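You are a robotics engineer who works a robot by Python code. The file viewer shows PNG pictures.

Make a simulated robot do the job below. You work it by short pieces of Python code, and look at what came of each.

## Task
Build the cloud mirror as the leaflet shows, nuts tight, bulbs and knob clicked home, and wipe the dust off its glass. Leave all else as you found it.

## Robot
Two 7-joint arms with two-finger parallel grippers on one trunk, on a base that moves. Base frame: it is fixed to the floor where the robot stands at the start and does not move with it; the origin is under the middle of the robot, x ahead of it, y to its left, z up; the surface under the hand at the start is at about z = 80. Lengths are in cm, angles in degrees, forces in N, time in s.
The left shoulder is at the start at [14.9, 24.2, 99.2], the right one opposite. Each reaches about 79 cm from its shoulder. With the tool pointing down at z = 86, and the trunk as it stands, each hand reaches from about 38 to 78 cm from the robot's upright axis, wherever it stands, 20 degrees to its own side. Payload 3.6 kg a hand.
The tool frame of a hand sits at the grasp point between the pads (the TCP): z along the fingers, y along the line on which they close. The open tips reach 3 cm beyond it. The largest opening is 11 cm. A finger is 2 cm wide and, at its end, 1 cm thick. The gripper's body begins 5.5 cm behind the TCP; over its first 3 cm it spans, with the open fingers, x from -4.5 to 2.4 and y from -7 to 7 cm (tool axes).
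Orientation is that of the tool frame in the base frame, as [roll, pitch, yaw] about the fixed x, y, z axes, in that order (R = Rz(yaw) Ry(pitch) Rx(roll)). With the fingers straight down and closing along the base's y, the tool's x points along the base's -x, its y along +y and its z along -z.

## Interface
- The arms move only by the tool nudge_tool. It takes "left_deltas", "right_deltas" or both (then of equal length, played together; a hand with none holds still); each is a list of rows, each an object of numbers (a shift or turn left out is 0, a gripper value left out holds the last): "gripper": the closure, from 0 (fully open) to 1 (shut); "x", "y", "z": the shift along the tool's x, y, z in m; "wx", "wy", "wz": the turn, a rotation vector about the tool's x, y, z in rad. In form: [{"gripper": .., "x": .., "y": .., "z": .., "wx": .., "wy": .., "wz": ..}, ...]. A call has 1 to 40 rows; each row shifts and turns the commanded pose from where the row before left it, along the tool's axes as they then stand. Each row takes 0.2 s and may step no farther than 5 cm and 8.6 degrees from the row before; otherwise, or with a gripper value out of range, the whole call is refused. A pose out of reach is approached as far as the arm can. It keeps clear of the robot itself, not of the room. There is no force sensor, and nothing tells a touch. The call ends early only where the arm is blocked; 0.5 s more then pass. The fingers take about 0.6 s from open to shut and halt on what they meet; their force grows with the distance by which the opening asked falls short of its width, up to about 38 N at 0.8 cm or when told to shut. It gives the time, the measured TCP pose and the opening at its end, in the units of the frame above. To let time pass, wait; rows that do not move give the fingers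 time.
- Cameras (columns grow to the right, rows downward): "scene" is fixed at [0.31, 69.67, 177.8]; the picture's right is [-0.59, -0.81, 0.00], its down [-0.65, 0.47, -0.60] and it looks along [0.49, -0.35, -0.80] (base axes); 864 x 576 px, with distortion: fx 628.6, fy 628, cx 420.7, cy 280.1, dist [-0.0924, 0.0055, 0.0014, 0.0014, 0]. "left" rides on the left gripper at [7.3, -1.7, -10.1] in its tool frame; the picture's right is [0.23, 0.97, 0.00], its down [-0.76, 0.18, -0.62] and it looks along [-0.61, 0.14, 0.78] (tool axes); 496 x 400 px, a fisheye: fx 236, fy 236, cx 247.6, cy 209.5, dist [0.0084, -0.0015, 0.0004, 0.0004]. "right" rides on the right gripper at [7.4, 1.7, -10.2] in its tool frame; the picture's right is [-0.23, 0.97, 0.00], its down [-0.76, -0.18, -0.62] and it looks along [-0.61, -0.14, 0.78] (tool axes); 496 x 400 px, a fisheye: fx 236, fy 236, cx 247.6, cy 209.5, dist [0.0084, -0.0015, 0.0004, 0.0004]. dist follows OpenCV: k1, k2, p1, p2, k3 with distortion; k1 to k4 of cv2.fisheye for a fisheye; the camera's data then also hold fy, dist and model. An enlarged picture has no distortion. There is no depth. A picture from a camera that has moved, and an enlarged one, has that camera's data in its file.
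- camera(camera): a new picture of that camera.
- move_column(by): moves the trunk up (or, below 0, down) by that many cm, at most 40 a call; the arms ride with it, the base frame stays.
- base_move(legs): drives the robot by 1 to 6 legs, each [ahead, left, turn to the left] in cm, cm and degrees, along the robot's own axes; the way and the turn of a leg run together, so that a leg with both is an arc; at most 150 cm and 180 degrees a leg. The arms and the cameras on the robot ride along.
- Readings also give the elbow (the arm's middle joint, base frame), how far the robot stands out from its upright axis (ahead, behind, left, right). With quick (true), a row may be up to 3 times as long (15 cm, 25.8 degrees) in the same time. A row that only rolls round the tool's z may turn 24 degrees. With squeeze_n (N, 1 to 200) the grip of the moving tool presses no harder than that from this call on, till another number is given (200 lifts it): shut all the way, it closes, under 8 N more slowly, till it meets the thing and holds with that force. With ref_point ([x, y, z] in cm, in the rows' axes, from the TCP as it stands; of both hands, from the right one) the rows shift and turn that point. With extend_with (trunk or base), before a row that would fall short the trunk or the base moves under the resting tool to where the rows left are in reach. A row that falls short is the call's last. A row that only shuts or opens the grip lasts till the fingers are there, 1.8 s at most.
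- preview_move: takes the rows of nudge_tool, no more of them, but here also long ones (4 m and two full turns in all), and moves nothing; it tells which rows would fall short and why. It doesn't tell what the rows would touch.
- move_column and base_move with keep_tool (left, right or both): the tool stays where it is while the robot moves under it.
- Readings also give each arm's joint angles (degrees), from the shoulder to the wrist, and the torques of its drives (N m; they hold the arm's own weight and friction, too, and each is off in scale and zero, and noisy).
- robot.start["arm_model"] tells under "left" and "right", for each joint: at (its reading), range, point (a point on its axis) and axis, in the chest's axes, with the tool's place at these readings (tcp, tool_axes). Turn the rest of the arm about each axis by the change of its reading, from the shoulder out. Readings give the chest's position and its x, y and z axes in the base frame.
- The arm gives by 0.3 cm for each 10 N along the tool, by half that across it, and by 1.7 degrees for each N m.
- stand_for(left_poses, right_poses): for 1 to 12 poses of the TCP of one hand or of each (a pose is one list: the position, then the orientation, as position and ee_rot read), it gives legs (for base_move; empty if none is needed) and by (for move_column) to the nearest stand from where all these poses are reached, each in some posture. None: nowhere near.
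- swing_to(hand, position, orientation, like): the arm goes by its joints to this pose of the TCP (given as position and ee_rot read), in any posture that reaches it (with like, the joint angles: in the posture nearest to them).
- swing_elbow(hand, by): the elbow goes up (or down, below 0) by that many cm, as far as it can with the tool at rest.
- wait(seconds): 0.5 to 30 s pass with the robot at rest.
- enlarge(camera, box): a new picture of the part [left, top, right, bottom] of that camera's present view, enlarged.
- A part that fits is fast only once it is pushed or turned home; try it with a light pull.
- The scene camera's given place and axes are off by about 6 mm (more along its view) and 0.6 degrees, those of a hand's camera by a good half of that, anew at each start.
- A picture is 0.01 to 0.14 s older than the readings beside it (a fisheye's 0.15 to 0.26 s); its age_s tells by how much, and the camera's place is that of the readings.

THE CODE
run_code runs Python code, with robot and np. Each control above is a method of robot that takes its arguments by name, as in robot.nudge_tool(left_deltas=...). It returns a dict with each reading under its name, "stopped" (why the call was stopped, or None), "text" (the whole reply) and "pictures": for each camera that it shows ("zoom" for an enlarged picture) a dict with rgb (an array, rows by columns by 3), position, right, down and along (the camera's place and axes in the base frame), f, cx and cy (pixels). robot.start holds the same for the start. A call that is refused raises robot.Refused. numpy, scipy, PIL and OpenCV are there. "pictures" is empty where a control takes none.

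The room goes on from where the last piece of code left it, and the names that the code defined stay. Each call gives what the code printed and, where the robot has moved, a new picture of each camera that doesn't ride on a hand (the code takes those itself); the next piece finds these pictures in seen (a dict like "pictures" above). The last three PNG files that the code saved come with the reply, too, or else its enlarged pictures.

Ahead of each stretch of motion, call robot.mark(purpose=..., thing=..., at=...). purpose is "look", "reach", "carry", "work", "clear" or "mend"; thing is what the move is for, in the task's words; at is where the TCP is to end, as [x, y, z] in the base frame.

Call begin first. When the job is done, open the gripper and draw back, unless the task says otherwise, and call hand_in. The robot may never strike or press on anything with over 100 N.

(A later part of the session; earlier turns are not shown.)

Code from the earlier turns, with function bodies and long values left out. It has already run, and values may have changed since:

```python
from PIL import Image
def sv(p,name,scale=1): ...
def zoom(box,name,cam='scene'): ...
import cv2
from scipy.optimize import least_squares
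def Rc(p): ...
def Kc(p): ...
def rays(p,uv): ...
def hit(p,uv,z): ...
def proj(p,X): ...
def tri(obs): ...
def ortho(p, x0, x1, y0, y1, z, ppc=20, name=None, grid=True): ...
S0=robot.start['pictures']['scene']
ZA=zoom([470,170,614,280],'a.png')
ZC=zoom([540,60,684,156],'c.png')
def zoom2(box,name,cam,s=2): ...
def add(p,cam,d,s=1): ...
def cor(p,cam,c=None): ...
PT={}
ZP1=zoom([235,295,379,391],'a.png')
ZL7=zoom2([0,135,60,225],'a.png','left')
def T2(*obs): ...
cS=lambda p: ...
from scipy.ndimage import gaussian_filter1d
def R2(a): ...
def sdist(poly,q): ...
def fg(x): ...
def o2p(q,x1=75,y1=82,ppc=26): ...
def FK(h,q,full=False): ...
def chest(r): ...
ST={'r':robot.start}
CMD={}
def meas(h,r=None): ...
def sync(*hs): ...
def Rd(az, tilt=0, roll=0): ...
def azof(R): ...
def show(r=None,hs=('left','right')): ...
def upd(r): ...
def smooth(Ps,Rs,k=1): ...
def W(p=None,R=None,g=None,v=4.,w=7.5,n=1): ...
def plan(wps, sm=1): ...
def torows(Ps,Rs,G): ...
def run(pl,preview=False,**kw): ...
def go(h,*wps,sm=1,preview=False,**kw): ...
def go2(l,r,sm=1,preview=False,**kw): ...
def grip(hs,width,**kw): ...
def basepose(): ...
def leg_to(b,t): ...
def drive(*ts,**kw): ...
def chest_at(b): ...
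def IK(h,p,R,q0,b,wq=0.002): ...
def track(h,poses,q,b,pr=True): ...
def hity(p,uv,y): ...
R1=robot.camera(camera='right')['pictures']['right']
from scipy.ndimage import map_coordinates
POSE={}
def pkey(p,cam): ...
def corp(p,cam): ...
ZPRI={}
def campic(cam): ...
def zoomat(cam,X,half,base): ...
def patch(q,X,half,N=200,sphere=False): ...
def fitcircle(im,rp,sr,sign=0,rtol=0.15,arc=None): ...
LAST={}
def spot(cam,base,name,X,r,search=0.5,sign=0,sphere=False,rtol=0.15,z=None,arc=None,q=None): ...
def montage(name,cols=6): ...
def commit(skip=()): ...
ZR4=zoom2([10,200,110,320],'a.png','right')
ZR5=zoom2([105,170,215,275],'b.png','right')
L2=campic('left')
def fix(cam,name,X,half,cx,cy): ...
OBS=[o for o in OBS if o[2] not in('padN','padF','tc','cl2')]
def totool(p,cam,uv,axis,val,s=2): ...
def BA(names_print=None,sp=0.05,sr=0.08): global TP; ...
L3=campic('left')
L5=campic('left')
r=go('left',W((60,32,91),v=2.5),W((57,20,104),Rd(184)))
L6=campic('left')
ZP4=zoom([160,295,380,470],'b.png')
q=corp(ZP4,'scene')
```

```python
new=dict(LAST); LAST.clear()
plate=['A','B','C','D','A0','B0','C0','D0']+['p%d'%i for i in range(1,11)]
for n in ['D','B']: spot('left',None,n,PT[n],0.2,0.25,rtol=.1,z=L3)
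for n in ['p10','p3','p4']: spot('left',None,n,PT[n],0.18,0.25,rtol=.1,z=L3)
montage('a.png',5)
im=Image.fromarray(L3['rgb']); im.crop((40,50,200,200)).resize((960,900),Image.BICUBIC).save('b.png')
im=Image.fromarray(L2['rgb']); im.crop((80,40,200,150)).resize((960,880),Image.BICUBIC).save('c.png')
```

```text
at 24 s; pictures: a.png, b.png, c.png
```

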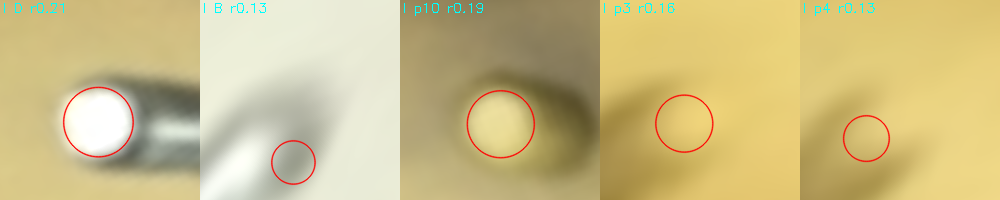

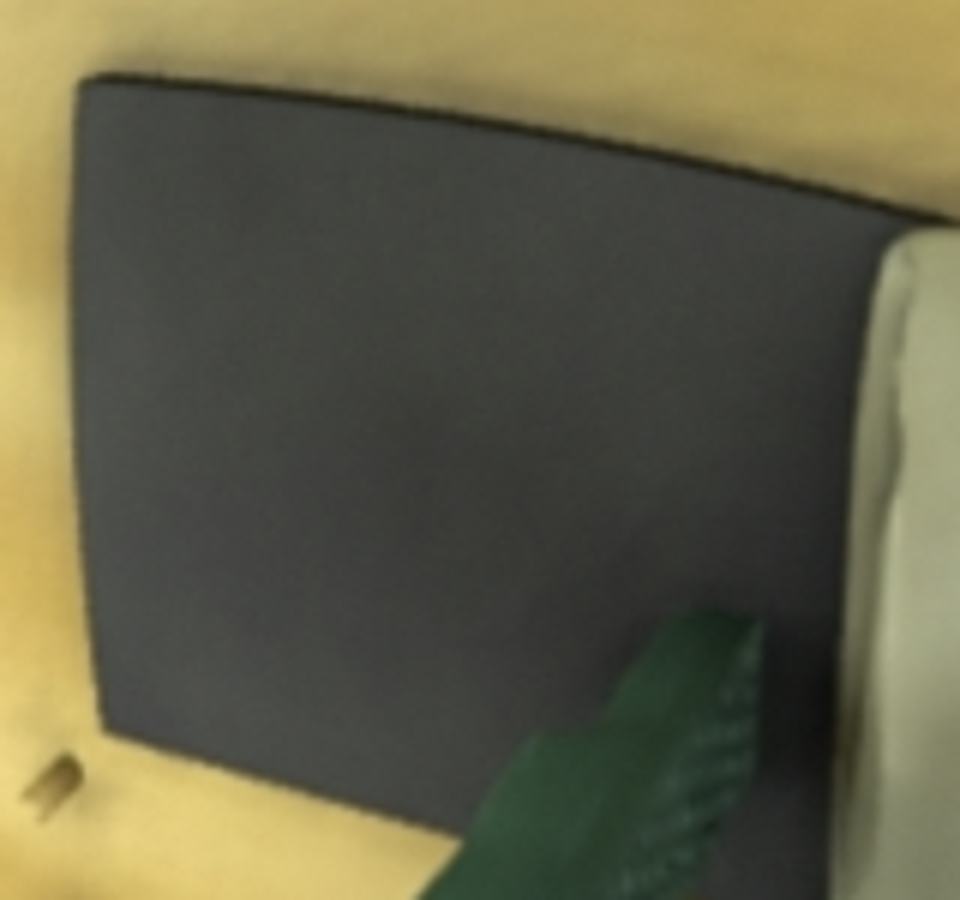

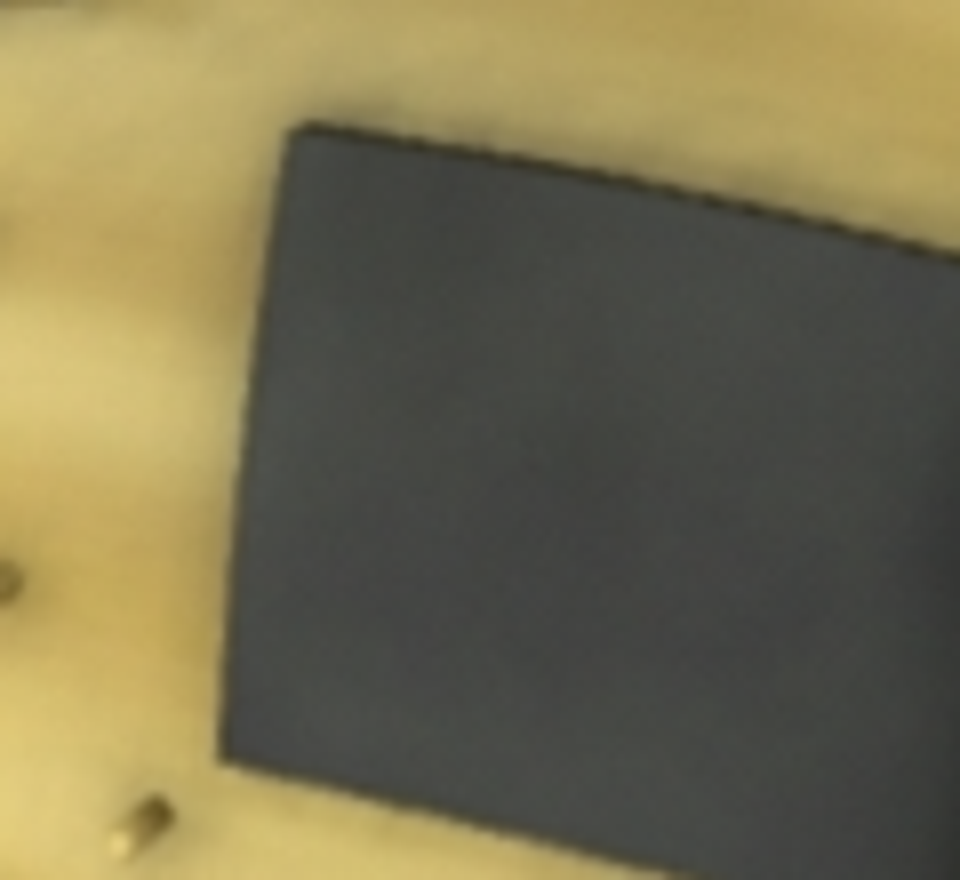

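```python
commit(skip=('l B','l p3','l p4'))
add(L3,'left',dict(padF=(40+102.5/6-.5,50+731.5/6-.5))); add(L2,'left',dict(padF=(80+219.5/8-.5,40+765.5/8-.5))); add(ZP1,'scene',dict(padF=(319.5,249.5)))
add(ZC,'scene',dict(g1=(276,346),g2=(199,189))); add(ZR5,'right',dict(g1=(789,452),g2=(760,703)),2); add(ZL7,'left',dict(g1=(337,515),g2=(364,749)),2)
BA(['padF','D','p10','A0','B0','g1','g2','hA','k1','s1','n3','b1'])
OBS=[(o[0],o[1],o[2]+'_old' if o[2] in plate+['padF'] else o[2],o[3]) for o in OBS]
for k,v in new.items():
    n=k[1]; OBS.append(v); ZPRI[n]=(np.mean([PT[m][2] for m in ('ABCD' if n in 'ABCD' else ['p1','p2','p3','p4','p10'])]),0.15)
BA(plate)
print('tray top?',hit(corp(ZA,'scene'),(243,552),80.4))
```

```text
{'scene': [0.42, 0.12, -0.17, -0.49, 0.07, -0.47], 'left': [0.25, -0.11, -0.1, 0.04, -0.38, -0.88], 'right': [-0.02, -0.03, 0.24, -0.14, -0.12, -0.28]} tips [0.96 5.5  3.  ] 0.03
pose dev rms [0.02 0.05 0.03 0.03 0.03 0.03] max [0.03 0.11 0.05 0.04 0.05 0.06]
padF [62.14 55.1  81.59] [0.   0.01 0.01]
D [51.12 74.79 84.27] [0.   0.02 0.01 0.  ]
p10 [51.53 72.25 82.21] [0.01 0.02 0.02 0.01 0.01]
A0 [51.47 51.54 81.1 ] [0.02 0.02]
B0 [66.65 53.35 81.07] [0. 0.]
g1 [ 73.42 -31.89  82.32] [0.03 0.18 0.11]
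g2 [ 82.9  -36.73  82.44] [0.05 0.05 0.01]
hA [ 70.09 -18.2   82.7 ] [0.01 0.01 0.01]
k1 [ 66.84 -12.86  83.49] [0.01 0.   0.  ]
s1 [52.38  8.54 81.78] [0.04 0.02 0.02 0.02 0.03]
n3 [ 49.62 -16.4   81.86] [0.01 0.01 0.02 0.02]
b1 [58.77  7.31 83.44] [0.01 0.01 0.02 0.   0.03]
{'scene': [0.42, 0.12, -0.17, -0.49, 0.07, -0.47], 'left': [0.25, -0.11, -0.1, 0.04, -0.38, -0.88], 'right': [-0.02, -0.03, 0.24, -0.14, -0.12, -0.28]} tips [0.96 5.5  3.  ] 0.03
pose dev rms [0.02 0.05 0.03 0.03 0.03 0.03] max [0.03 0.11 0.05 0.04 0.05 0.06]
A [51.53 51.6  84.25] [0.]
B [66.67 53.46 84.25] [0.]
C [67.38 70.81 84.25] [0.]
D [51.17 74.92 84.25] [0.]
p1 [49.16 58.09 82.21] [0.]
p2 [55.19 50.11 82.21] [0.]
p3 [60.12 51.16 82.21] [0.]
p4 [63.44 53.87 82.21] [0.]
p5 [67.53 57.04 82.21] [0.]
p6 [67.45 62.13 82.21] [0.]
p7 [66.91 66.44 82.21] [0.]
p8 [64.75 71.06 82.21] [0.]
p9 [55.89 75.06 82.21] [0.]
p10 [51.58 72.38 82.21] [0.]
tray top? [49.91 13.65 80.4 ]
at 24 s; pictures: none, as the robot has not moved
```

```python
def glass_outline(z):
    ppc=28; im=ortho(corp(ZC,'scene'),58,90,-52,-24,z,ppc,None,grid=False).astype(float); sm=cv2.GaussianBlur(im,(0,0),1.0)
    m=((sm[...,2]-sm[...,0]>1)&(sm[...,2]>72)&(sm[...,2]<118)).astype('uint8'); m=cv2.morphologyEx(m,cv2.MORPH_OPEN,np.ones((5,5)))
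    cs,_=cv2.findContours(m,cv2.RETR_EXTERNAL,cv2.CHAIN_APPROX_NONE); c=max(cs,key=cv2.contourArea)[:,0,:]
    return gaussian_filter1d(np.c_[90-c[:,1]/ppc,-24-c[:,0]/ppc],3,axis=0,mode='wrap')
GO=glass_outline(82.45); gc=GO.mean(0); GL=GO-gc
pegs=np.array([PT['p%d'%i][:2] for i in range(1,11)]); studs=np.array([PT[k][:2] for k in 'ABCD'])
s=least_squares(fg,[58,62.4,-87,0.5],diff_step=1e-3); print(gc,s.x,np.array(fg(s.x))+s.x[3]); GFIT=s.x
GP=GL@R2(GFIT[2]).T+GFIT[:2]
tg=gaussian_filter1d(np.roll(GP,-1,0)-np.roll(GP,1,0),6,axis=0,mode='wrap'); GN=np.c_[tg[:,1],-tg[:,0]]; GN/=np.linalg.norm(GN,axis=1)[:,None]
if np.mean(np.sum(GN*(GP-GFIT[:2]),1))<0: GN=-GN
def evalgrip(y,ang):
    u=R2(ang)@[1,0]; v=R2(ang)@[0,1]; c=np.array([56.5,y]); a=(GP-c)@u; b=(GP-c)@v; m=np.where(np.abs(b)<=1.0)[0]
    i=m[a[m].argmax()]; j=m[a[m].argmin()]; w=a[i]-a[j]; c=c+u*(a[i]+a[j])/2
    d=GP[i]-GP[j]; d/=np.linalg.norm(d); an=np.degrees([np.arccos(GN[i]@d),np.arccos(-GN[j]@d)])
    cl=[]
    for pts,th in ((pegs,1.0),(studs,1.6)):
        A=np.abs((pts-c)@u); B=np.abs((pts-c)@v); da=np.maximum(np.maximum(w/2-A,A-(w/2+th+0.3)),0); db=np.maximum(B-1,0)
        cl.append((np.hypot(da,db)-0.3).min())
    return c,w,an,cl,(b[i],b[j])
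for rng in (np.arange(51.5,54.2,.15),np.arange(70,73,.15)):
    res=[]
    for y in rng:
        for ang in range(-30,31,3):
            c,w,an,cl,b=evalgrip(y,ang)
            if w<10.1 and min(cl)>0.15: res.append((an.max(),y,ang,c,w,an,cl,b))
    res.sort(key=lambda t:t[0])
    for t in res[:12]: print('y %.2f ang %d'%t[1:3],t[3],'w %.2f'%t[4],t[5],np.array(t[6]),np.array(t[7]))
    print()
for u in [(583,435),(560,395),(545,465),(515,490)]: print(u,hity(corp(S0,'scene'),u,9.4+4),hity(corp(S0,'scene'),u,9.4+10))
```

```text
[ 74.17 -39.61] [ 58.14  62.52 -86.4    0.46] [0.42 0.46 0.49 0.5  0.42 0.42 0.42 0.5  0.48 0.46]
y 52.85 ang -3 [56.77 52.84] w 8.73 [32.26 30.32] [0.73 0.21] [0.97 0.97]
y 52.55 ang -6 [56.59 52.54] w 8.45 [21.4 32.4] [0.27 0.16] [0.97 0.99]
y 52.70 ang -6 [56.59 52.69] w 8.59 [22.21 34.65] [0.35 0.31] [0.97 0.97]
y 53.00 ang -3 [56.78 52.99] w 8.93 [36.9 34.3] [0.58 0.36] [0.98 0.99]
y 52.85 ang -6 [56.58 52.84] w 8.76 [24.08 39.3 ] [0.46 0.46] [0.98 0.98]
y 53.15 ang -3 [56.8  53.13] w 9.14 [42.74 38.43] [0.43 0.51] [0.98 0.97]
y 53.00 ang -6 [56.57 52.99] w 8.97 [27.22 44.93] [0.59 0.61] [0.99 0.99]
y 53.15 ang -6 [56.54 53.15] w 9.22 [31.49 49.93] [0.69 0.76] [1.   0.99]
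y 52.85 ang -9 [56.37 52.87] w 8.92 [18.59 51.2 ] [0.21 0.71] [0.97 0.99]
y 53.30 ang -3 [56.82 53.28] w 9.45 [51.33 44.07] [0.27 0.66] [0.98 0.98]
y 53.30 ang -6 [56.49 53.3 ] w 9.50 [35.15 53.69] [0.56 0.91] [0.97 0.99]
y 53.00 ang -9 [56.32 53.03] w 9.17 [19.98 55.28] [0.3  0.86] [0.98 0.98]

y 72.55 ang 18 [55.27 72.15] w 8.53 [21.61 18.94] [0.61 2.85] [-0.96 -0.98]
y 72.85 ang 21 [55.08 72.3 ] w 8.38 [20.49 21.75] [0.71 2.91] [-0.98 -0.97]
y 72.70 ang 18 [55.23 72.29] w 8.44 [21.88 19.05] [0.51 2.7 ] [-0.98 -0.99]
y 72.70 ang 21 [55.12 72.17] w 8.50 [19.46 21.88] [0.82 3.06] [-0.96 -1.  ]
y 72.40 ang 18 [55.32 72.02] w 8.65 [21.98 18.61] [0.72 3.  ] [-0.98 -0.97]
y 72.55 ang 21 [55.17 72.04] w 8.60 [18.94 22.07] [0.93 3.21] [-0.99 -0.99]
y 72.25 ang 18 [55.37 71.88] w 8.74 [22.29 18.93] [0.83 3.15] [-0.96 -0.97]
y 72.85 ang 18 [55.17 72.42] w 8.33 [22.43 19.87] [0.45 2.56] [-0.96 -1.  ]
y 72.40 ang 21 [55.22 71.91] w 8.69 [18.69 23.32] [1.05 3.36] [-0.97 -0.98]
y 72.10 ang 18 [55.42 71.75] w 8.86 [23.59 20.33] [0.95 3.3 ] [-0.99 -1.  ]
y 72.55 ang 15 [55.37 72.25] w 8.52 [24.71 16.83] [0.34 2.52] [-0.96 -1.  ]
y 72.70 ang 15 [55.33 72.39] w 8.41 [24.89 18.2 ] [0.28 2.36] [-0.99 -0.97]

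(583, 435) [21.75 13.4  55.31] [19.49 19.4  68.27]
(560, 395) [30.02 13.4  60.46] [26.89 19.4  72.87]
(545, 465) [26.71 13.4  26.85] [23.93 19.4  42.81]
(515, 490) [32.06 13.4  -5.82] [28.71 19.4  13.58]
at 24 s; pictures: none, as the robot has not moved
```

```python
cR_,wR_,an,cl,_=evalgrip(52.75,-5); print(cR_,wR_,an,cl)
cL_,wL_,an,cl,_=evalgrip(72.4,18); print(cL_,wL_,an,cl)
# grips in the glass's own frame (as it lies on the tray: angle 0)
GG={'left':(R2(-GFIT[2])@(cL_-GFIT[:2]),90+18-GFIT[2]),'right':(R2(-GFIT[2])@(cR_-GFIT[:2]),90-5-GFIT[2])}
def gpose(h,x,y,a,z): return np.r_[np.array([x,y])+R2(a)@GG[h][0],z],Rd(GG[h][1]+a)
for h in GG: print(h,gpose(h,*gc,0,85)[0],GG[h][1])
def rel(b0,b1,p): return np.array(b1[:2])+R2(b1[2]-b0[2])@(np.array(p[:2])-b0[:2])
qL=np.array(ST['r']['left_joint angles']); qR=np.array(ST['r']['right_joint angles'])
B1=np.array((17,-37,12.)); B2=np.array((10,33,12.))
cE=rel(B2,B1,GFIT[:2]); print('carry centre',cE)
for h,q in (('left',qL),('right',qR)):
    p0=np.r_[rel(basepose(),B1,meas(h)[0]),meas(h)[0][2]]; pk=gpose(h,*gc,0,95)
    q=track(h,[(p0,Rd(azof(meas(h)[1])+12)),((p0+pk[0])/2,pk[1]),pk,gpose(h,*gc,0,84.7),gpose(h,*gc,0,92)]+[gpose(h,*(gc+(cE-gc)*t),GFIT[2]*t,93) for t in (.25,.5,.75,1)],q,B1)
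    q=track(h,[gpose(h,*GFIT[:3],93),gpose(h,*GFIT[:3],84.4)],q,B2)
```

```text
[56.65 52.74] 8.650995912734107 [25.15 33.63] [np.float64(0.48006667864059677), np.float64(0.27777898167264975)]
[55.32 72.02] 8.647029665367274 [21.98 18.61] [np.float64(0.7150072138919608), np.float64(3.0038124592447373)]
left [ 64.52 -41.84  85.  ] 194.39636014866312
right [ 83.84 -41.72  85.  ] 171.39636014866312
carry centre [65.14 -7.48]
left [ 61.31 -16.68 104.04] az-164 err 0.00 [ 133.   28. -107.  103.  146.  -99.  104.] elb [ 44.   6. 125.] j5 [ 51.  -0. 126.]
left [ 62.92 -29.26  99.52] az-166 err 0.00 [ 126.    7. -105.   92.  141.  -93.  110.] elb [ 49.  -4. 123.] j5 [ 56. -12. 123.]
left [ 64.52 -41.84  95.  ] az-166 err 0.00 [ 117.  -16. -104.   67.  139.  -95.  111.] elb [ 51. -16. 118.] j5 [ 57. -24. 118.]
left [ 64.52 -41.84  84.7 ] az-166 err 0.00 [ 104.  -18. -109.   65.  126.  -87.  109.] elb [ 52. -17. 112.] j5 [ 58. -24. 109.]
left [ 64.52 -41.84  92.  ] az-166 err 0.00 [ 112.  -16. -103.   68.  133.  -95.  113.] elb [ 52. -16. 116.] j5 [ 58. -24. 115.]
left [ 62.12 -30.09  93.  ] az173 err 0.00 [111.   7. -99.  94. 128. -98.  96.] elb [ 51.  -3. 116.] j5 [ 57. -12. 115.]
left [ 61.1  -18.56  93.  ] az151 err 0.00 [ 108.   28.  -95.  107.  126. -104.   70.] elb [ 47.   7. 114.] j5 [ 53.  -1. 113.]
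left [61.28 -7.72 93.  ] az130 err 0.00 [ 103.   44.  -90.  108.  126. -110.   37.] elb [ 41.  13. 112.] j5 [ 49.   8. 112.]
left [62.32  2.02 93.  ] az108 err 0.00 [  98.   53.  -84.  100.  126. -114.    1.] elb [ 37.  16. 110.] j5 [ 46.  13. 111.]
left [55.32 72.02 93.  ] az108 err 0.00 [  98.   53.  -84.  100.  126. -114.    1.] elb [ 30.  86. 110.] j5 [ 39.  83. 111.]
left [55.32 72.02 84.4 ] az108 err 0.00 [  87.   52.  -84.   98.  112. -103.   -6.] elb [ 30.  86. 106.] j5 [ 39.  83. 105.]
right [ 63.45 -50.9  109.74] az-168 err 0.00 [ 132.   53.  -93.  115. -110.  127. -161.] elb [ 54. -77. 122.] j5 [ 59. -69. 125.]
right [ 73.65 -46.31 102.37] az171 err 0.00 [ 119.   41.  -95.   94. -116.  116. -145.] elb [ 59. -71. 118.] j5 [ 65. -64. 120.]
right [ 83.84 -41.72  95.  ] az171 err 0.00 [ 109.   22.  -98.   58. -116.  107. -158.] elb [ 62. -61. 115.] j5 [ 71. -56. 115.]
right [ 83.84 -41.72  84.7 ] az171 err 0.00 [  98.   21.  -98.   56. -117.   95. -153.] elb [ 62. -60. 109.] j5 [ 71. -56. 107.]
right [ 83.84 -41.72  92.  ] az171 err 0.00 [ 106.   22. -100.   58. -115.  103. -156.] elb [ 62. -61. 113.] j5 [ 71. -56. 113.]
right [ 80.13 -37.1   93.  ] az150 err 0.00 [ 106.   20.  -96.   67. -118.  105. -125.] elb [ 62. -60. 113.] j5 [ 70. -54. 113.]
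right [ 75.26 -31.7   93.  ] az128 err 0.00 [ 105.   16.  -93.   74. -121.  107.  -93.] elb [ 62. -58. 113.] j5 [ 68. -50. 113.]
right [ 69.61 -25.16  93.  ] az107 err 0.00 [ 103.    8.  -90.   76. -126.  110.  -62.] elb [ 62. -53. 112.] j5 [ 66. -44. 112.]
right [ 63.65 -17.26  93.  ] az85 err 0.00 [ 101.   -6.  -87.   71. -129.  113.  -34.] elb [ 60. -46. 111.] j5 [ 63. -37. 111.]
right [56.65 52.74 93.  ] az85 err 0.00 [ 102.   -6.  -88.   71. -128.  112.  -33.] elb [ 53.  24. 111.] j5 [ 56.  33. 111.]
right [56.65 52.74 84.4 ] az85 err 0.00 [  92.   -7.  -92.   68. -131.  103.  -30.] elb [ 52.  24. 106.] j5 [ 56.  33. 105.]
at 24 s; pictures: none, as the robot has not moved
```

```python
print('base front rel.',hit(corp(R1,'right'),(285,5),10)-[9.33,9.38,0],hit(corp(R1,'right'),(285,5),25)-[9.33,9.38,0])
robot.mark(purpose='reach',thing='mirror glass (both end lobes)',at=[83.8,-41.7,84.8])
r=drive((16.5,-38,12)); show(r); print(r['stands out'])
pl=gpose('left',*gc,0,94); pr=gpose('right',*gc,0,94)
mL,mR=meas('left')[0],meas('right')[0]
wl=[W((62.5,-24,101),pl[1]),W(pl[0],pl[1])]; wr=[W((79,-44,103),pr[1]),W(pr[0],pr[1])]
go2(wl+[W(pl[0]-[0,0,9.3],v=1.5)],wr+[W(pr[0]-[0,0,9.3],v=1.5)],preview=True)
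```

```text
base front rel. [17.43 -1.4  10.  ] [19.82 -4.13 25.  ]
t 27.2 stopped None base [15.89, -38.44, 11.8]
  left [ 60.87 -18.4  103.99] az -164.0 z [0.0, -0.002, -1.0] w 10.99 q [133.7, 27.7, -108.3, 102.8, 146.5, -98.3, 103.0] elb [42.69, 4.14, 125.83] tq [14.89, -0.89, 6.06, -1.62, 0.37, -0.29, 0.06]
  right [ 63.07 -52.55 109.67] az -168.3 z [-0.0, 0.002, -1.0] w 11.0 q [131.0, 53.1, -91.6, 114.4, -110.7, 127.7, -161.8] elb [53.4, -78.86, 121.6] tq [10.94, -3.41, 5.89, -2.32, -0.05, 0.02, 0.02]
[53.2, 32.7, 42.9, 53.8]
preview 19 every row is in reach
at 27 s; pictures: scene
```

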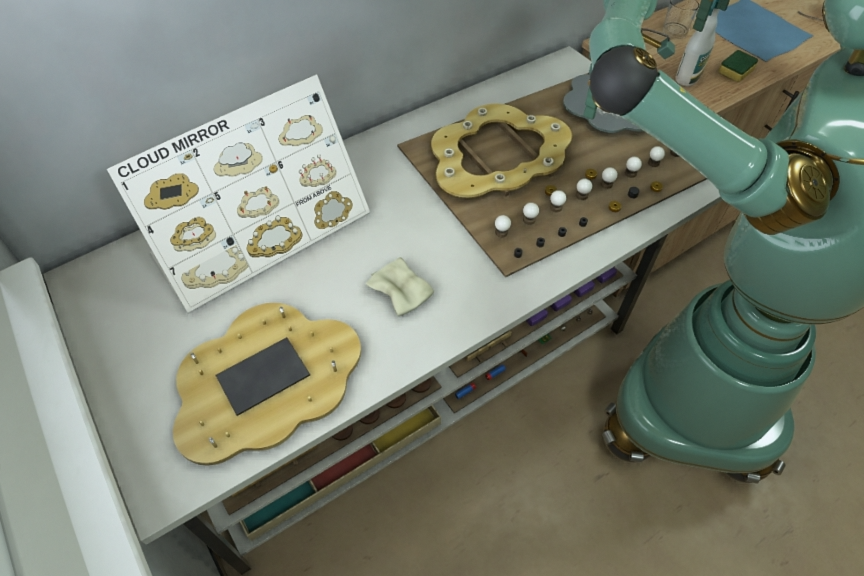

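```python
R2p=campic('right'); L7=campic('left'); sv(R2p,'a.png',2)
ZR6=zoomat('right',[74,-40,82.4],13,R2p)
for n in ['b5','b6','b7','b8']:
    spot('right',R2p,n,PT[n],1.6,0.5,sphere=True,rtol=.05); spot('left',L7,n,PT[n],1.6,0.5,sphere=True,rtol=.05)
for n in ['b1','b2','b3','b4']: spot('left',L7,n,PT[n],1.6,0.5,sphere=True,rtol=.05)
for n in ['hA','hD']: spot('left',L7,n,PT[n],0.37,0.4,sign=1,rtol=.05)
for n in ['k1','k2','k8']: spot('left',L7,n,PT[n],1.05,0.4,rtol=.05)
for n in ['b1','b2','b3','b4','b5','b6']: spot('scene',S0,n,PT[n],1.6,0.3,sphere=True,rtol=.05)
montage('b.png',8)
r=go2(wl,wr); show(r)
R3=campic('right'); L8=campic('left')
Image.fromarray(np.hstack([L8['rgb'],R3['rgb']])).resize((1786,720),Image.LANCZOS).save('c.png')
```

```text
t 30.6 stopped None base [15.88, -38.42, 11.8]
  left [ 64.43 -41.83  93.96] az -165.4 z [0.003, -0.005, -1.0] w 10.99 q [118.7, -14.0, -107.8, 70.3, 139.4, -90.1, 108.3] elb [50.94, -17.06, 118.75] tq [16.23, 2.12, 5.46, -1.28, 0.41, -0.27, 0.06]
  right [ 83.72 -41.78  94.23] az 171.6 z [0.0, 0.002, -1.0] w 11.0 q [107.4, 18.4, -97.6, 53.6, -116.4, 106.6, -159.0] elb [61.76, -60.61, 113.54] tq [17.95, -0.19, 5.45, -0.84, -0.02, 0.12, -0.03]
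at 31 s; pictures: scene, a.png, b.png, c.png
```

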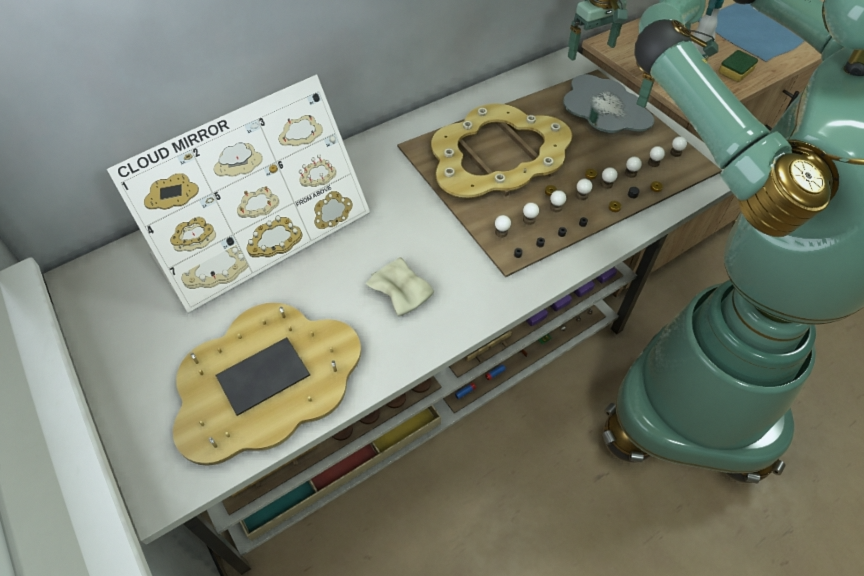

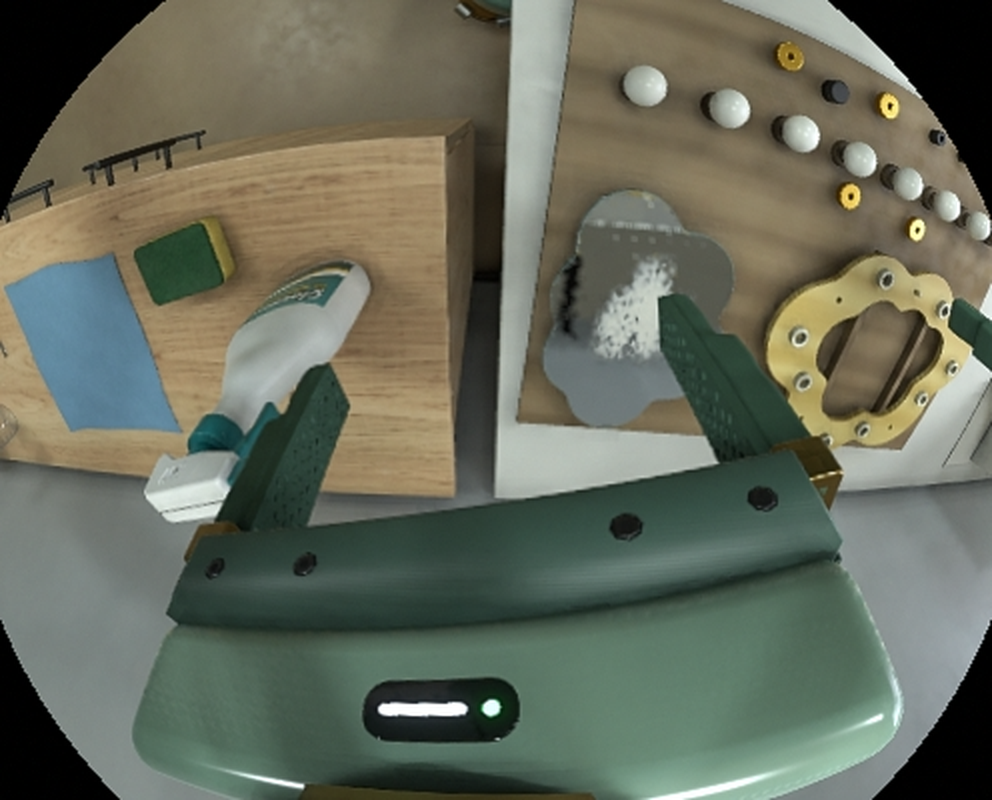

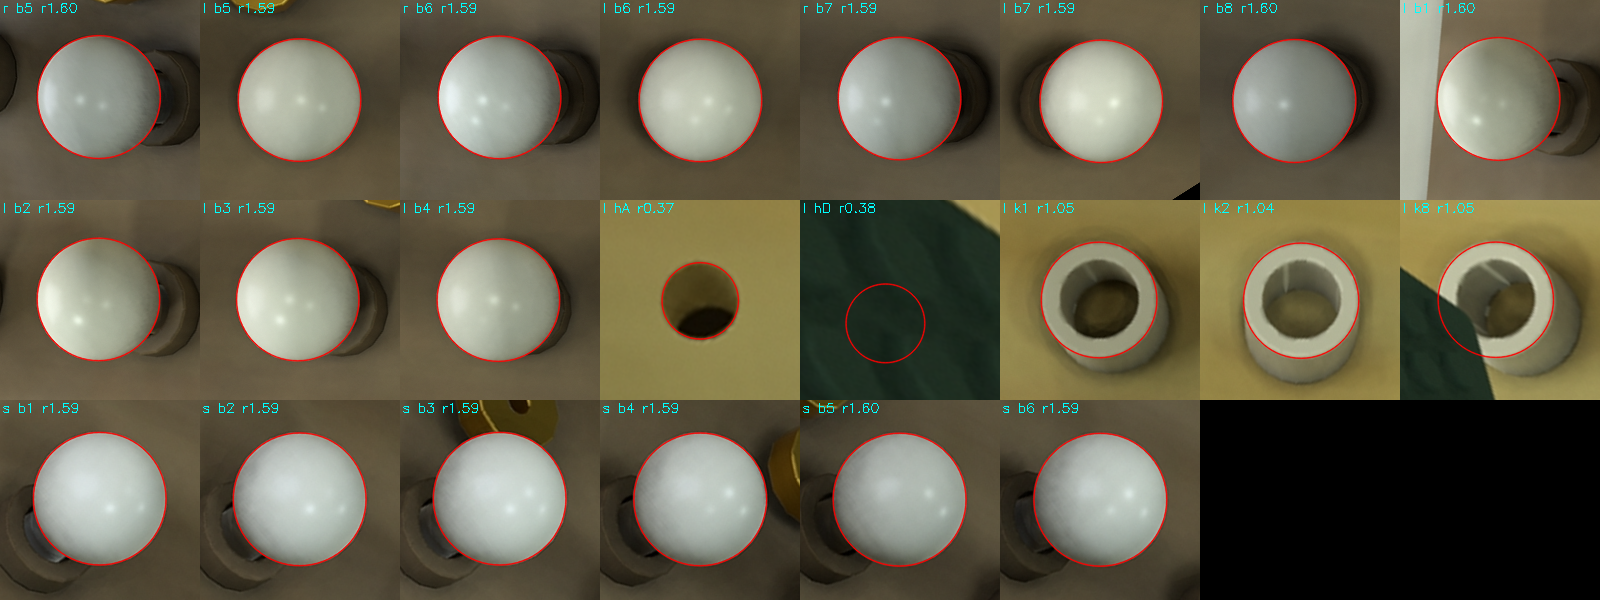

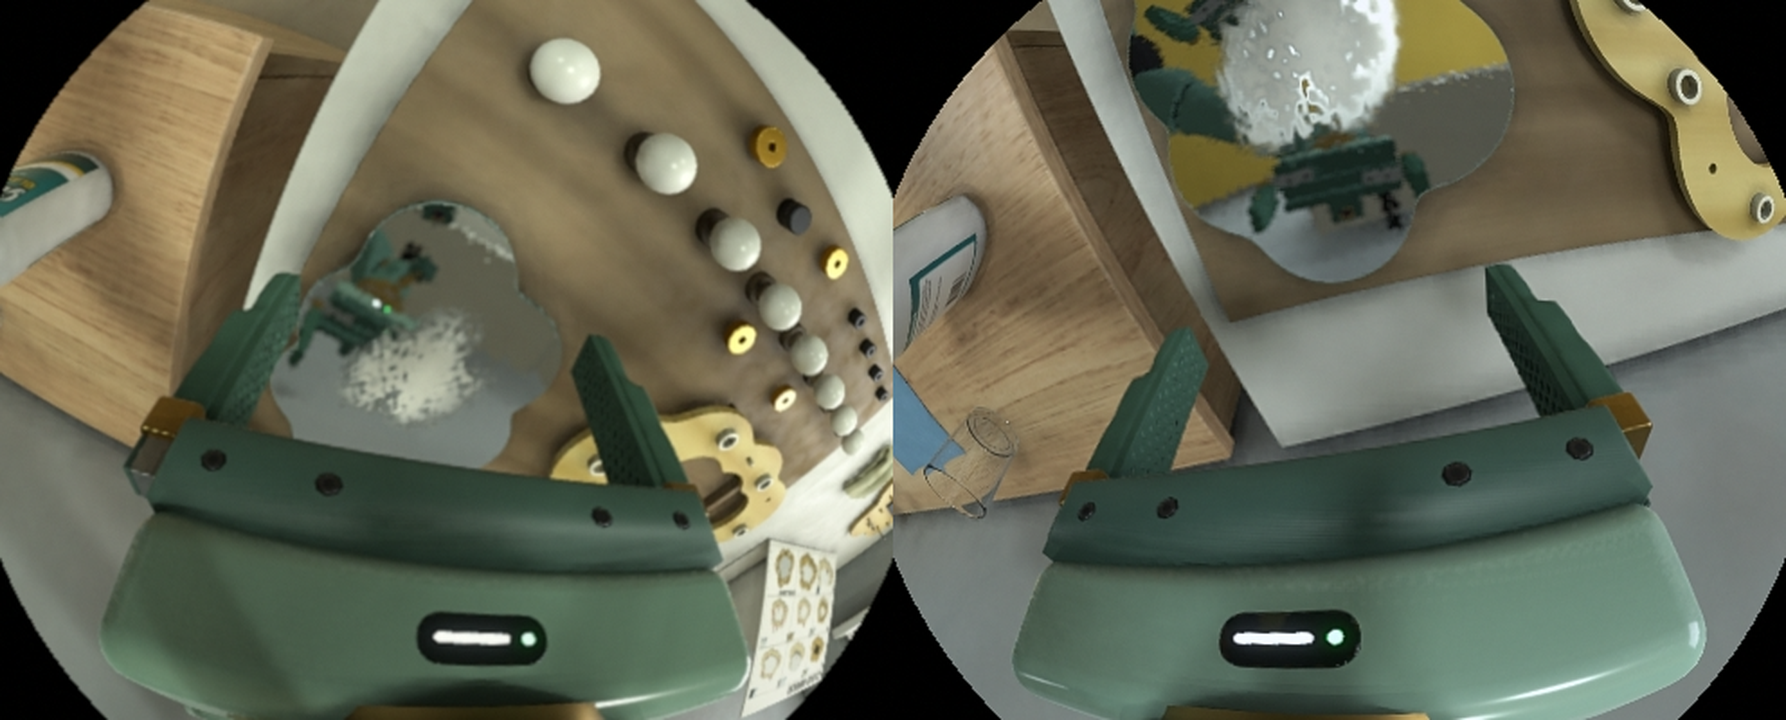

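```python
commit(skip=('l hD','l k8')); ZPRI.pop('b8',None)
for n in ['b5','b6','b7','b8']: spot('left',L8,n,PT[n],1.6,0.5,sphere=True,rtol=.05)
for n in ['b8']: spot('scene',S0,n,PT[n],1.6,0.5,sphere=True,rtol=.05)
for n in ['n2','n3','n4']: spot('left',L8,n,PT[n],0.33,0.3,rtol=.2)
for n in ['k3','k4']: spot('right',R3,n,PT[n],1.05,0.4,rtol=.05)
spot('right',R3,'hB',PT['hB'],0.37,0.4,sign=1,rtol=.05)
montage('a.png',6)
ZL12=zoomat('left',[66.5,-40.5,82.4],6,L8); ZR7=zoomat('right',[82,-39.5,82.4],6.5,R3)
print('bottle rear top',tri([(corp(ZR4,'right'),(138,357)),(corp(R2p,'right'),(73,246))]),tri([(corp(ZR4,'right'),(168,366)),(corp(R2p,'right'),(84,260))]))
```

```text
bottle rear top (array([ 71.3 , -72.33, 105.99]), [0.1, 0.1]) (array([ 73.33, -71.8 , 106.11]), [0.01, 0.01])
at 31 s; pictures: a.png
```

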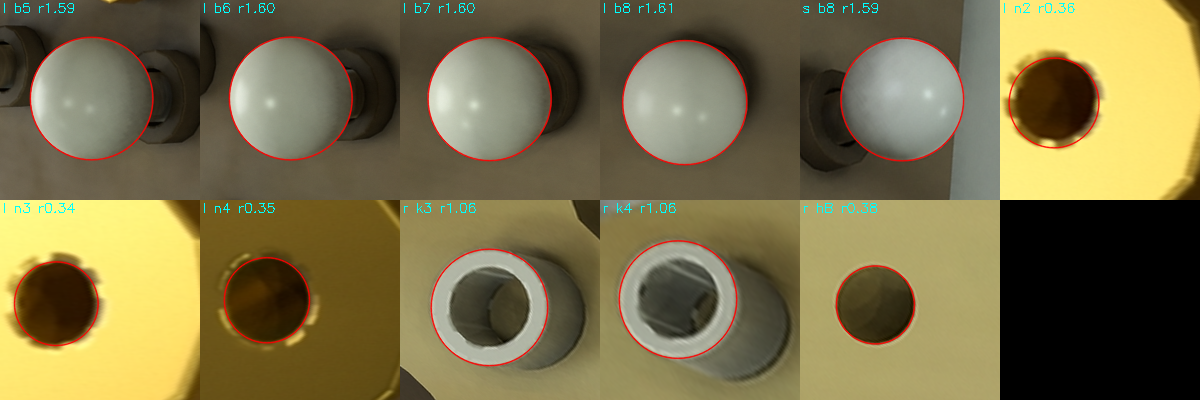

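```python
commit(); BA(['b%d'%i for i in range(1,9)]+['n2','n3','n4','hA','hB','hC','hD','k1','k3','k4','A_old','D_old','s1','s4','padF_old','A0_old'])
for k,v in POSE.items(): print(k[:4],v)
```

```text
{'scene': [0.36, 0.15, -0.18, -0.37, 0.16, -0.5], 'left': [0.34, -0.09, -0.05, 0.04, -0.4, -1.01], 'right': [0.0, -0.02, 0.26, -0.13, -0.11, -0.4]} tips [0.97 5.55 3.  ] 0.03
pose dev rms [0.03 0.05 0.03 0.04 0.04 0.03] max [0.05 0.09 0.08 0.09 0.06 0.06]
b1 [58.72  7.32 83.6 ] [0.   0.02 0.03 0.01 0.03 0.01 0.02]
b2 [57.95  0.35 83.61] [0.   0.01 0.03 0.   0.01 0.01 0.01]
b3 [57.19 -6.62 83.6 ] [0.02 0.03 0.01 0.02 0.01 0.02]
b4 [ 56.42 -13.59  83.59] [0.01 0.01 0.02 0.01 0.01 0.01]
b5 [ 55.66 -20.54  83.59] [0.02 0.01 0.02 0.02 0.   0.01 0.01]
b6 [ 54.89 -27.51  83.6 ] [0.03 0.01 0.01 0.01 0.01 0.01 0.01]
b7 [ 54.12 -34.48  83.59] [0.01 0.01 0.02 0.01 0.01 0.02]
b8 [ 53.36 -41.44  83.58] [0.02 0.02 0.01 0.01]
n2 [ 59.52 -19.37  81.98] [0.03 0.04 0.02 0.01 0.02]
n3 [ 49.58 -16.37  82.01] [0.01 0.   0.02 0.02 0.01]
n4 [ 48.25 -28.28  82.01] [0.02 0.   0.01 0.  ]
hA [ 70.02 -18.16  82.88] [0.01 0.01 0.01 0.01]
hB [ 85.18 -17.24  82.93] [0. 0. 0.]
hC [87.16 -0.13 82.77] [0. 0.]
hD [71.2   5.03 82.81] [0.01 0.01]
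k1 [ 66.77 -12.83  83.67] [0.01 0.01 0.01 0.  ]
k3 [ 79.68 -19.6   83.74] [0.02 0.03 0.03 0.02]
k4 [ 88.53 -12.06  83.75] [0.02 0.02 0.02]
A_old [51.42 51.45 84.42] [0.04 0.02 0.01]
D_old [51.06 74.73 84.39] [0.   0.02 0.01 0.  ]
s1 [52.33  8.54 81.93] [0.03 0.02 0.02 0.02 0.03]
s4 [50.51 -7.9  81.94] [0.01 0.03 0.   0.03 0.02 0.03]
padF_old [62.09 55.05 81.71] [0.   0.01 0.01]
A0_old [51.42 51.5  81.22] [0.02 0.02]
('left', np.float64(47.23), np.float64(15.34), np.float64(112.46)) [ 0.01  0.07 -0.03 -0.01  0.02 -0.06]
('left', np.float64(56.29), np.float64(25.0), np.float64(124.67)) [-0.02  0.01 -0.08  0.   -0.06  0.  ]
('right', np.float64(35.67), np.float64(-21.64), np.float64(107.74)) [ 0.05 -0.03  0.03  0.01  0.04 -0.03]
('right', np.float64(44.57), np.float64(-11.95), np.float64(119.8)) [-0.   -0.02 -0.04  0.04  0.02  0.03]
('left', np.float64(51.3), np.float64(68.09), np.float64(103.81)) [-0.03 -0.09  0.    0.03 -0.05 -0.02]
('left', np.float64(51.58), np.float64(68.55), np.float64(94.82)) [ 0.03  0.04  0.   -0.03  0.04  0.02]
('left', np.float64(54.22), np.float64(-22.02), np.float64(113.95)) [ 0.03 -0.05  0.03  0.04 -0.01  0.03]
('left', np.float64(57.75), np.float64(-45.15), np.float64(103.89)) [-0.04  0.05  0.02 -0.09 -0.06 -0.03]
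('right', np.float64(55.38), np.float64(-52.23), np.float64(119.89)) [-0.03 -0.05  0.    0.04 -0.01 -0.01]
('right', np.float64(76.54), np.float64(-38.85), np.float64(104.26)) [ 0.02  0.02 -0.01  0.01  0.02  0.03]
at 31 s; pictures: none, as the robot has not moved
```

```python
def edge_score(q,P3,nrm,ds=np.arange(-0.5,0.51,0.02)):
    g=cv2.GaussianBlur(np.asarray(q['rgb']).astype('f4'),(0,0),0.8); H,Wd=g.shape[:2]
    X=P3[:,None,:]+ds[None,:,None]*np.c_[nrm,np.zeros(len(nrm))][:,None,:]
    uv=proj(q,X.reshape(-1,3)); v=np.stack([map_coordinates(g[...,k],[uv[:,1],uv[:,0]],order=1,cval=np.nan) for k in range(3)],-1).reshape(len(P3),len(ds),3)
    return np.linalg.norm(v[:,2:]-v[:,:-2],axis=-1),ds[1:-1]
def normals(P):
    tg=gaussian_filter1d(np.roll(P,-1,0)-np.roll(P,1,0),6,axis=0,mode='wrap'); N=np.c_[tg[:,1],-tg[:,0]]; N/=np.linalg.norm(N,axis=1)[:,None]
    return N if np.mean(np.sum(N*(P-P.mean(0)),1))>0 else -N
for z in (82.3,82.45,82.6,82.75,82.9):
    O=glass_outline(z)[::8]; N=normals(glass_outline(z))[::8]; out=[]
    for p,cam in ((ZL12,'left'),(ZR7,'right'),(ZR6,'right')):
        q=corp(p,cam); far=np.sum((O-q['position'][:2])*N,1)>0
        sc,ds=edge_score(q,np.c_[O,np.full(len(O),z)][far],N[far]); ok=~np.isnan(sc).any(1)
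        d=ds[sc[ok].argmax(1)]; out.append((int(ok.sum()),round(float(np.median(d)),2),round(float(np.median(np.abs(d))),2)))
    print(z,out)
def draw(p,cam,polys,s=2,col=(255,0,0)):
    q=corp(p,cam); im=np.ascontiguousarray(cv2.resize(np.asarray(p['rgb']).astype('uint8'),None,fx=s,fy=s,interpolation=cv2.INTER_CUBIC))
    for P in polys:
        for u in (proj(q,np.array(P).reshape(-1,3))+.5)*s-.5:
            if 0<=u[0]<im.shape[1] and 0<=u[1]<im.shape[0]: cv2.circle(im,(int(u[0]*16),int(u[1]*16)),20,col,-1,cv2.LINE_AA,4)
    return im
z=82.7; O=glass_outline(z)[::10]
Image.fromarray(draw(ZL12,'left',[np.c_[O,np.full(len(O),z)]])).save('a.png')
Image.fromarray(draw(ZR7,'right',[np.c_[O,np.full(len(O),z)]])).save('b.png')
Image.fromarray(draw(ZC,'scene',[np.c_[O,np.full(len(O),z-0.6)]],1.5)).save('c.png')
```

```text
82.3 [(42, 0.48, 0.48), (98, -0.11, 0.24), (139, 0.18, 0.34)]
82.45 [(52, 0.27, 0.28), (97, -0.04, 0.12), (138, 0.16, 0.2)]
82.6 [(51, 0.04, 0.06), (97, -0.02, 0.06), (139, 0.06, 0.08)]
82.75 [(53, -0.16, 0.18), (95, -0.04, 0.16), (137, -0.02, 0.24)]
82.9 [(53, -0.34, 0.4), (94, 0.0, 0.26), (137, -0.08, 0.42)]
at 31 s; pictures: a.png, b.png, c.png
```

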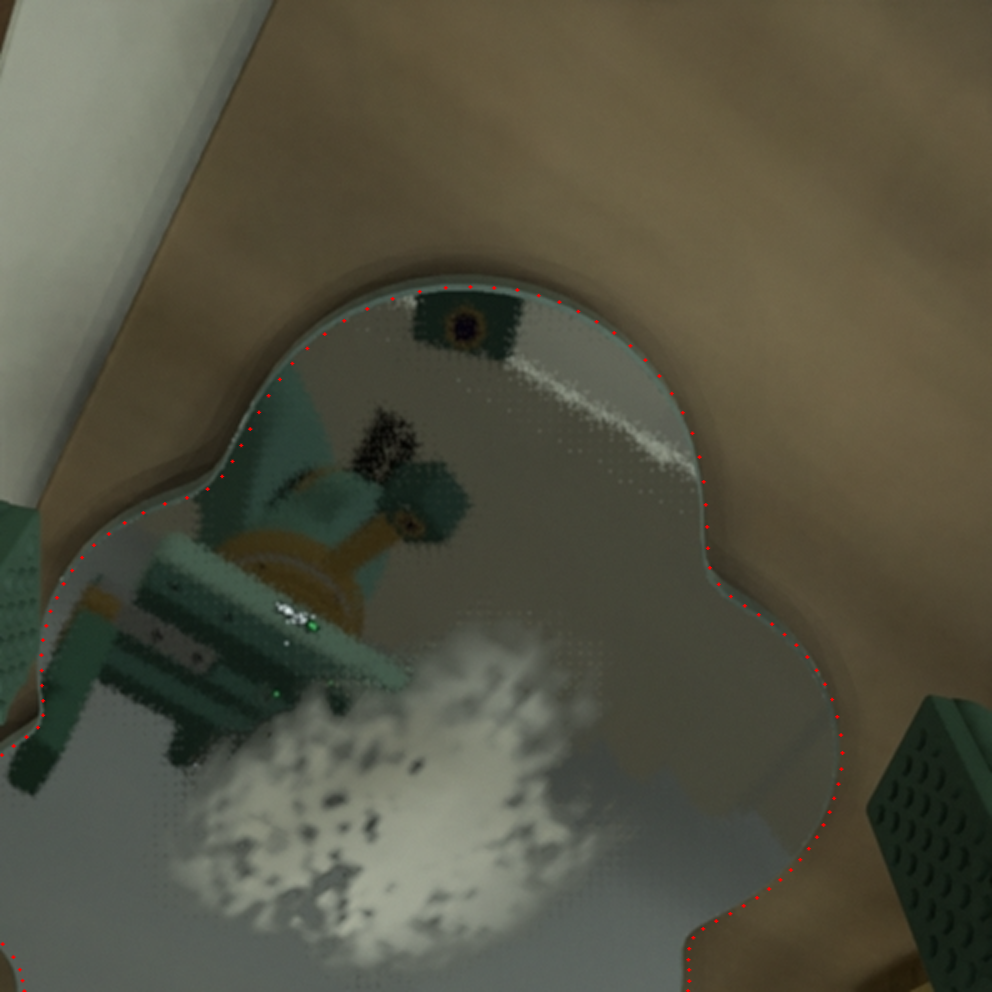

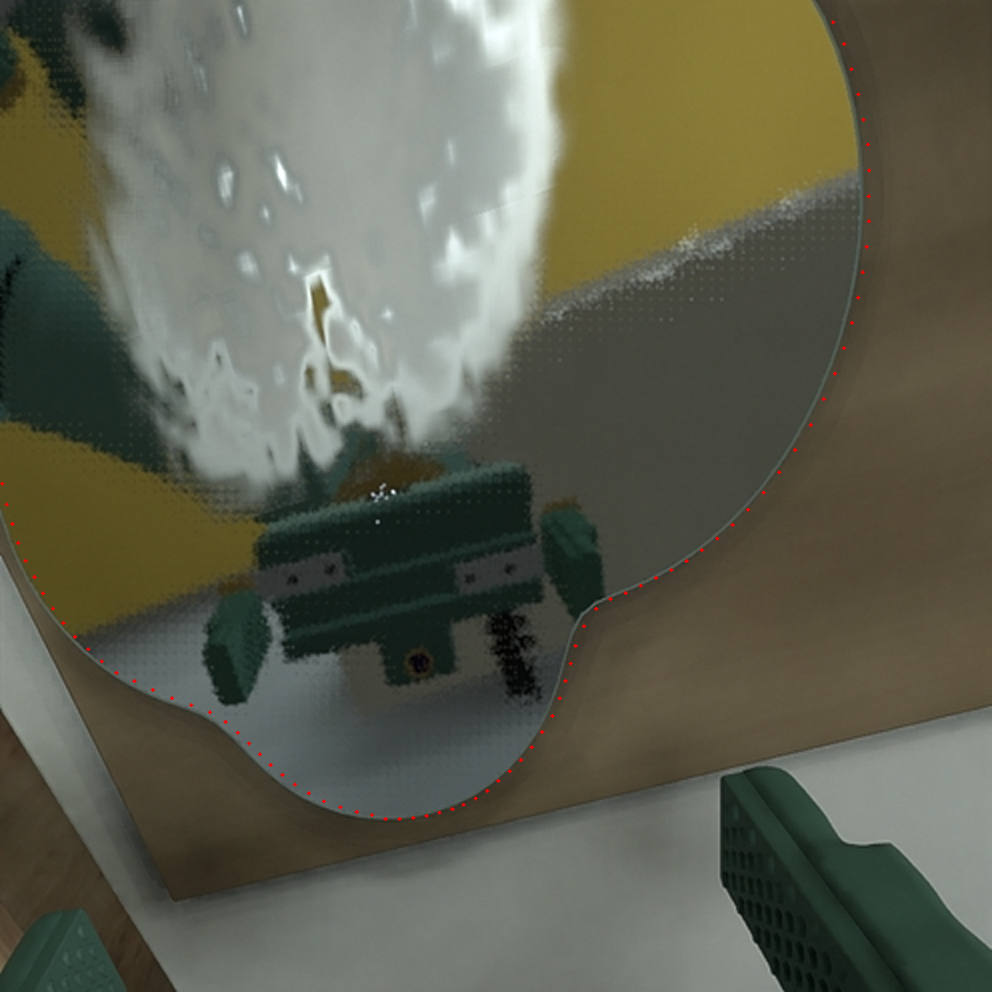

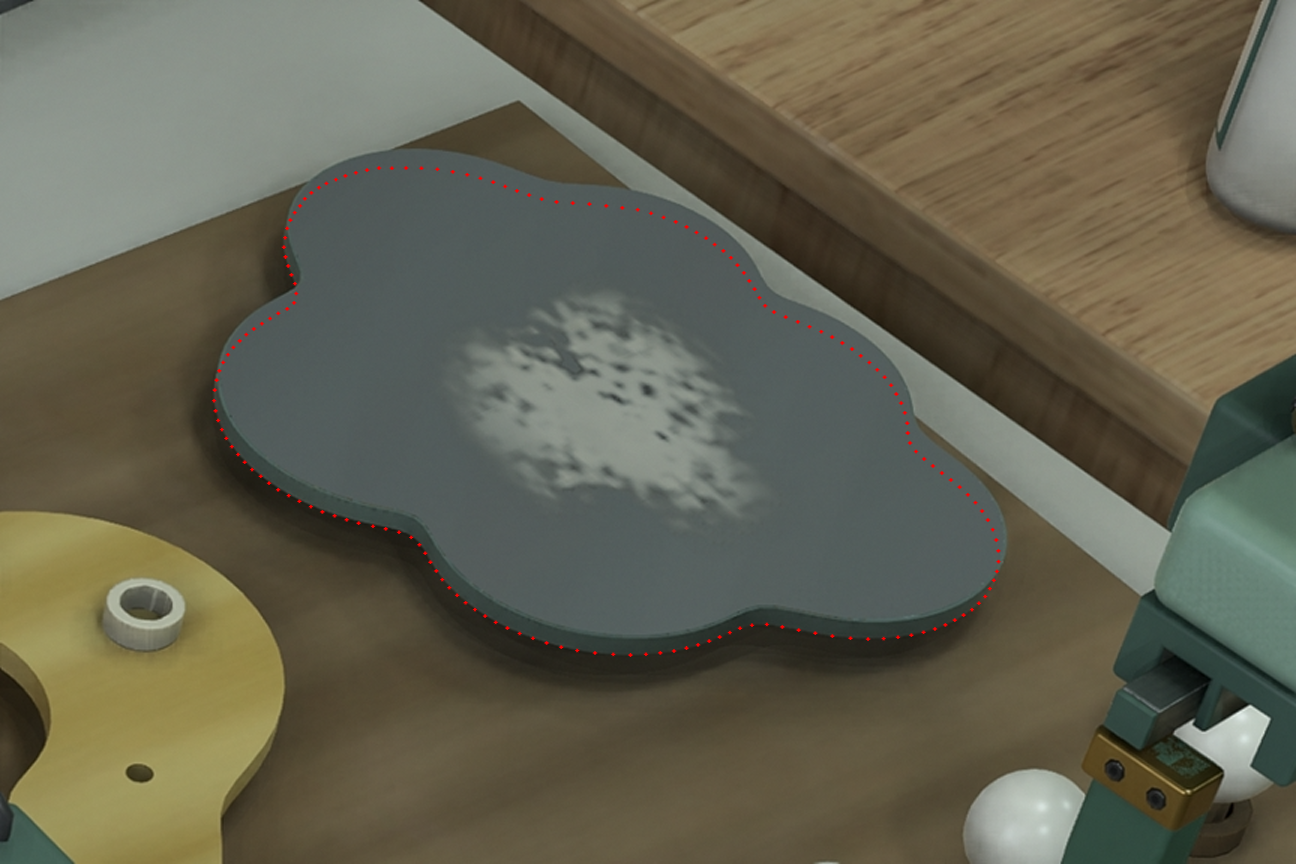

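```python
GO=glass_outline(82.61); gc=GO.mean(0); GL=GO-gc
pegs=np.array([PT['p%d'%i][:2] for i in range(1,11)]); studs=np.array([PT[k][:2] for k in 'ABCD'])
for n in plate:
    if n in ZPRI: ZPRI[n]=(84.40 if n in 'ABCD' else 82.36,0.15)
BA([]); pegs=np.array([PT['p%d'%i][:2] for i in range(1,11)]); studs=np.array([PT[k][:2] for k in 'ABCD'])
s=least_squares(fg,[58,62.4,-87,0.5],diff_step=1e-3); print(gc,s.x,np.array(fg(s.x))+s.x[3]); GFIT=s.x
pl=gpose('left',*gc,0,84.78); pr=gpose('right',*gc,0,84.78); print(pl[0],pr[0])
r=upd(robot.swing_elbow(hand='right',by=4)); show(r,['right'])
off={h:meas(h)[0]-CMD[h][0] for h in CMD}; print(off)
r=go2([W(pl[0]+[0,0,3],pl[1],g=9.8,v=2),W(pl[0],v=1)],[W(pr[0]+[0,0,3],pr[1],g=9.8,v=2),W(pr[0],v=1)]); show(r)
def both(name,s=1.8):
    a=campic('left'); b=campic('right'); im=Image.fromarray(np.hstack([a['rgb'],b['rgb']])); im.resize((int(im.width*s),int(im.height*s)),Image.LANCZOS).save(name); return a,b
L9,R4=both('a.png')
O=GO[::10]; O3=np.c_[O,np.full(len(O),82.61)]
ZL13=zoomat('left',[65,-41.5,82.4],5,L9); ZR8=zoomat('right',[83,-41.5,82.4],5,R4)
Image.fromarray(draw(ZL13,'left',[O3])).save('b.png'); Image.fromarray(draw(ZR8,'right',[O3])).save('c.png')
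```

```text
{'scene': [0.36, 0.15, -0.18, -0.37, 0.16, -0.5], 'left': [0.34, -0.09, -0.05, 0.04, -0.4, -1.01], 'right': [0.0, -0.02, 0.26, -0.13, -0.11, -0.4]} tips [0.97 5.55 3.  ] 0.03
pose dev rms [0.03 0.05 0.03 0.04 0.04 0.03] max [0.05 0.09 0.08 0.09 0.06 0.06]
[ 74.14 -39.61] [ 58.06  62.46 -86.31   0.45] [0.42 0.43 0.47 0.49 0.43 0.4  0.43 0.49 0.47 0.46]
[ 64.49 -41.83  84.78] [ 83.81 -41.72  84.78]
t 31.6 stopped None base [15.88, -38.41, 11.8]
  right [ 83.73 -41.53  94.22] az 171.6 z [0.0, 0.002, -1.0] w 11.0 q [114.7, 15.8, -116.0, 53.0, -95.4, 95.6, -156.4] elb [61.48, -59.55, 117.35] tq [17.54, -0.1, 5.31, -2.34, -0.13, 0.16, -0.02]
{'left': array([-0.11,  0.02, -0.04]), 'right': array([-0.11,  0.19,  0.22])}
t 34.2 stopped None base [15.88, -38.41, 11.8]
  left [ 64.29 -41.77  84.71] az -165.5 z [0.001, -0.005, -1.0] w 9.78 q [107.5, -16.0, -113.3, 67.7, 128.3, -81.9, 106.0] elb [51.51, -17.68, 113.28] tq [15.68, -0.84, 5.43, -0.94, 0.43, -0.37, -0.02]
  right [ 83.73 -41.58  84.98] az 171.6 z [-0.001, 0.002, -1.0] w 9.79 q [104.6, 14.8, -115.5, 50.4, -96.8, 86.2, -152.7] elb [61.7, -58.86, 111.64] tq [18.37, 0.08, 4.86, -1.97, -0.05, 0.07, 0.03]
at 34 s; pictures: scene, a.png, b.png, c.png
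```

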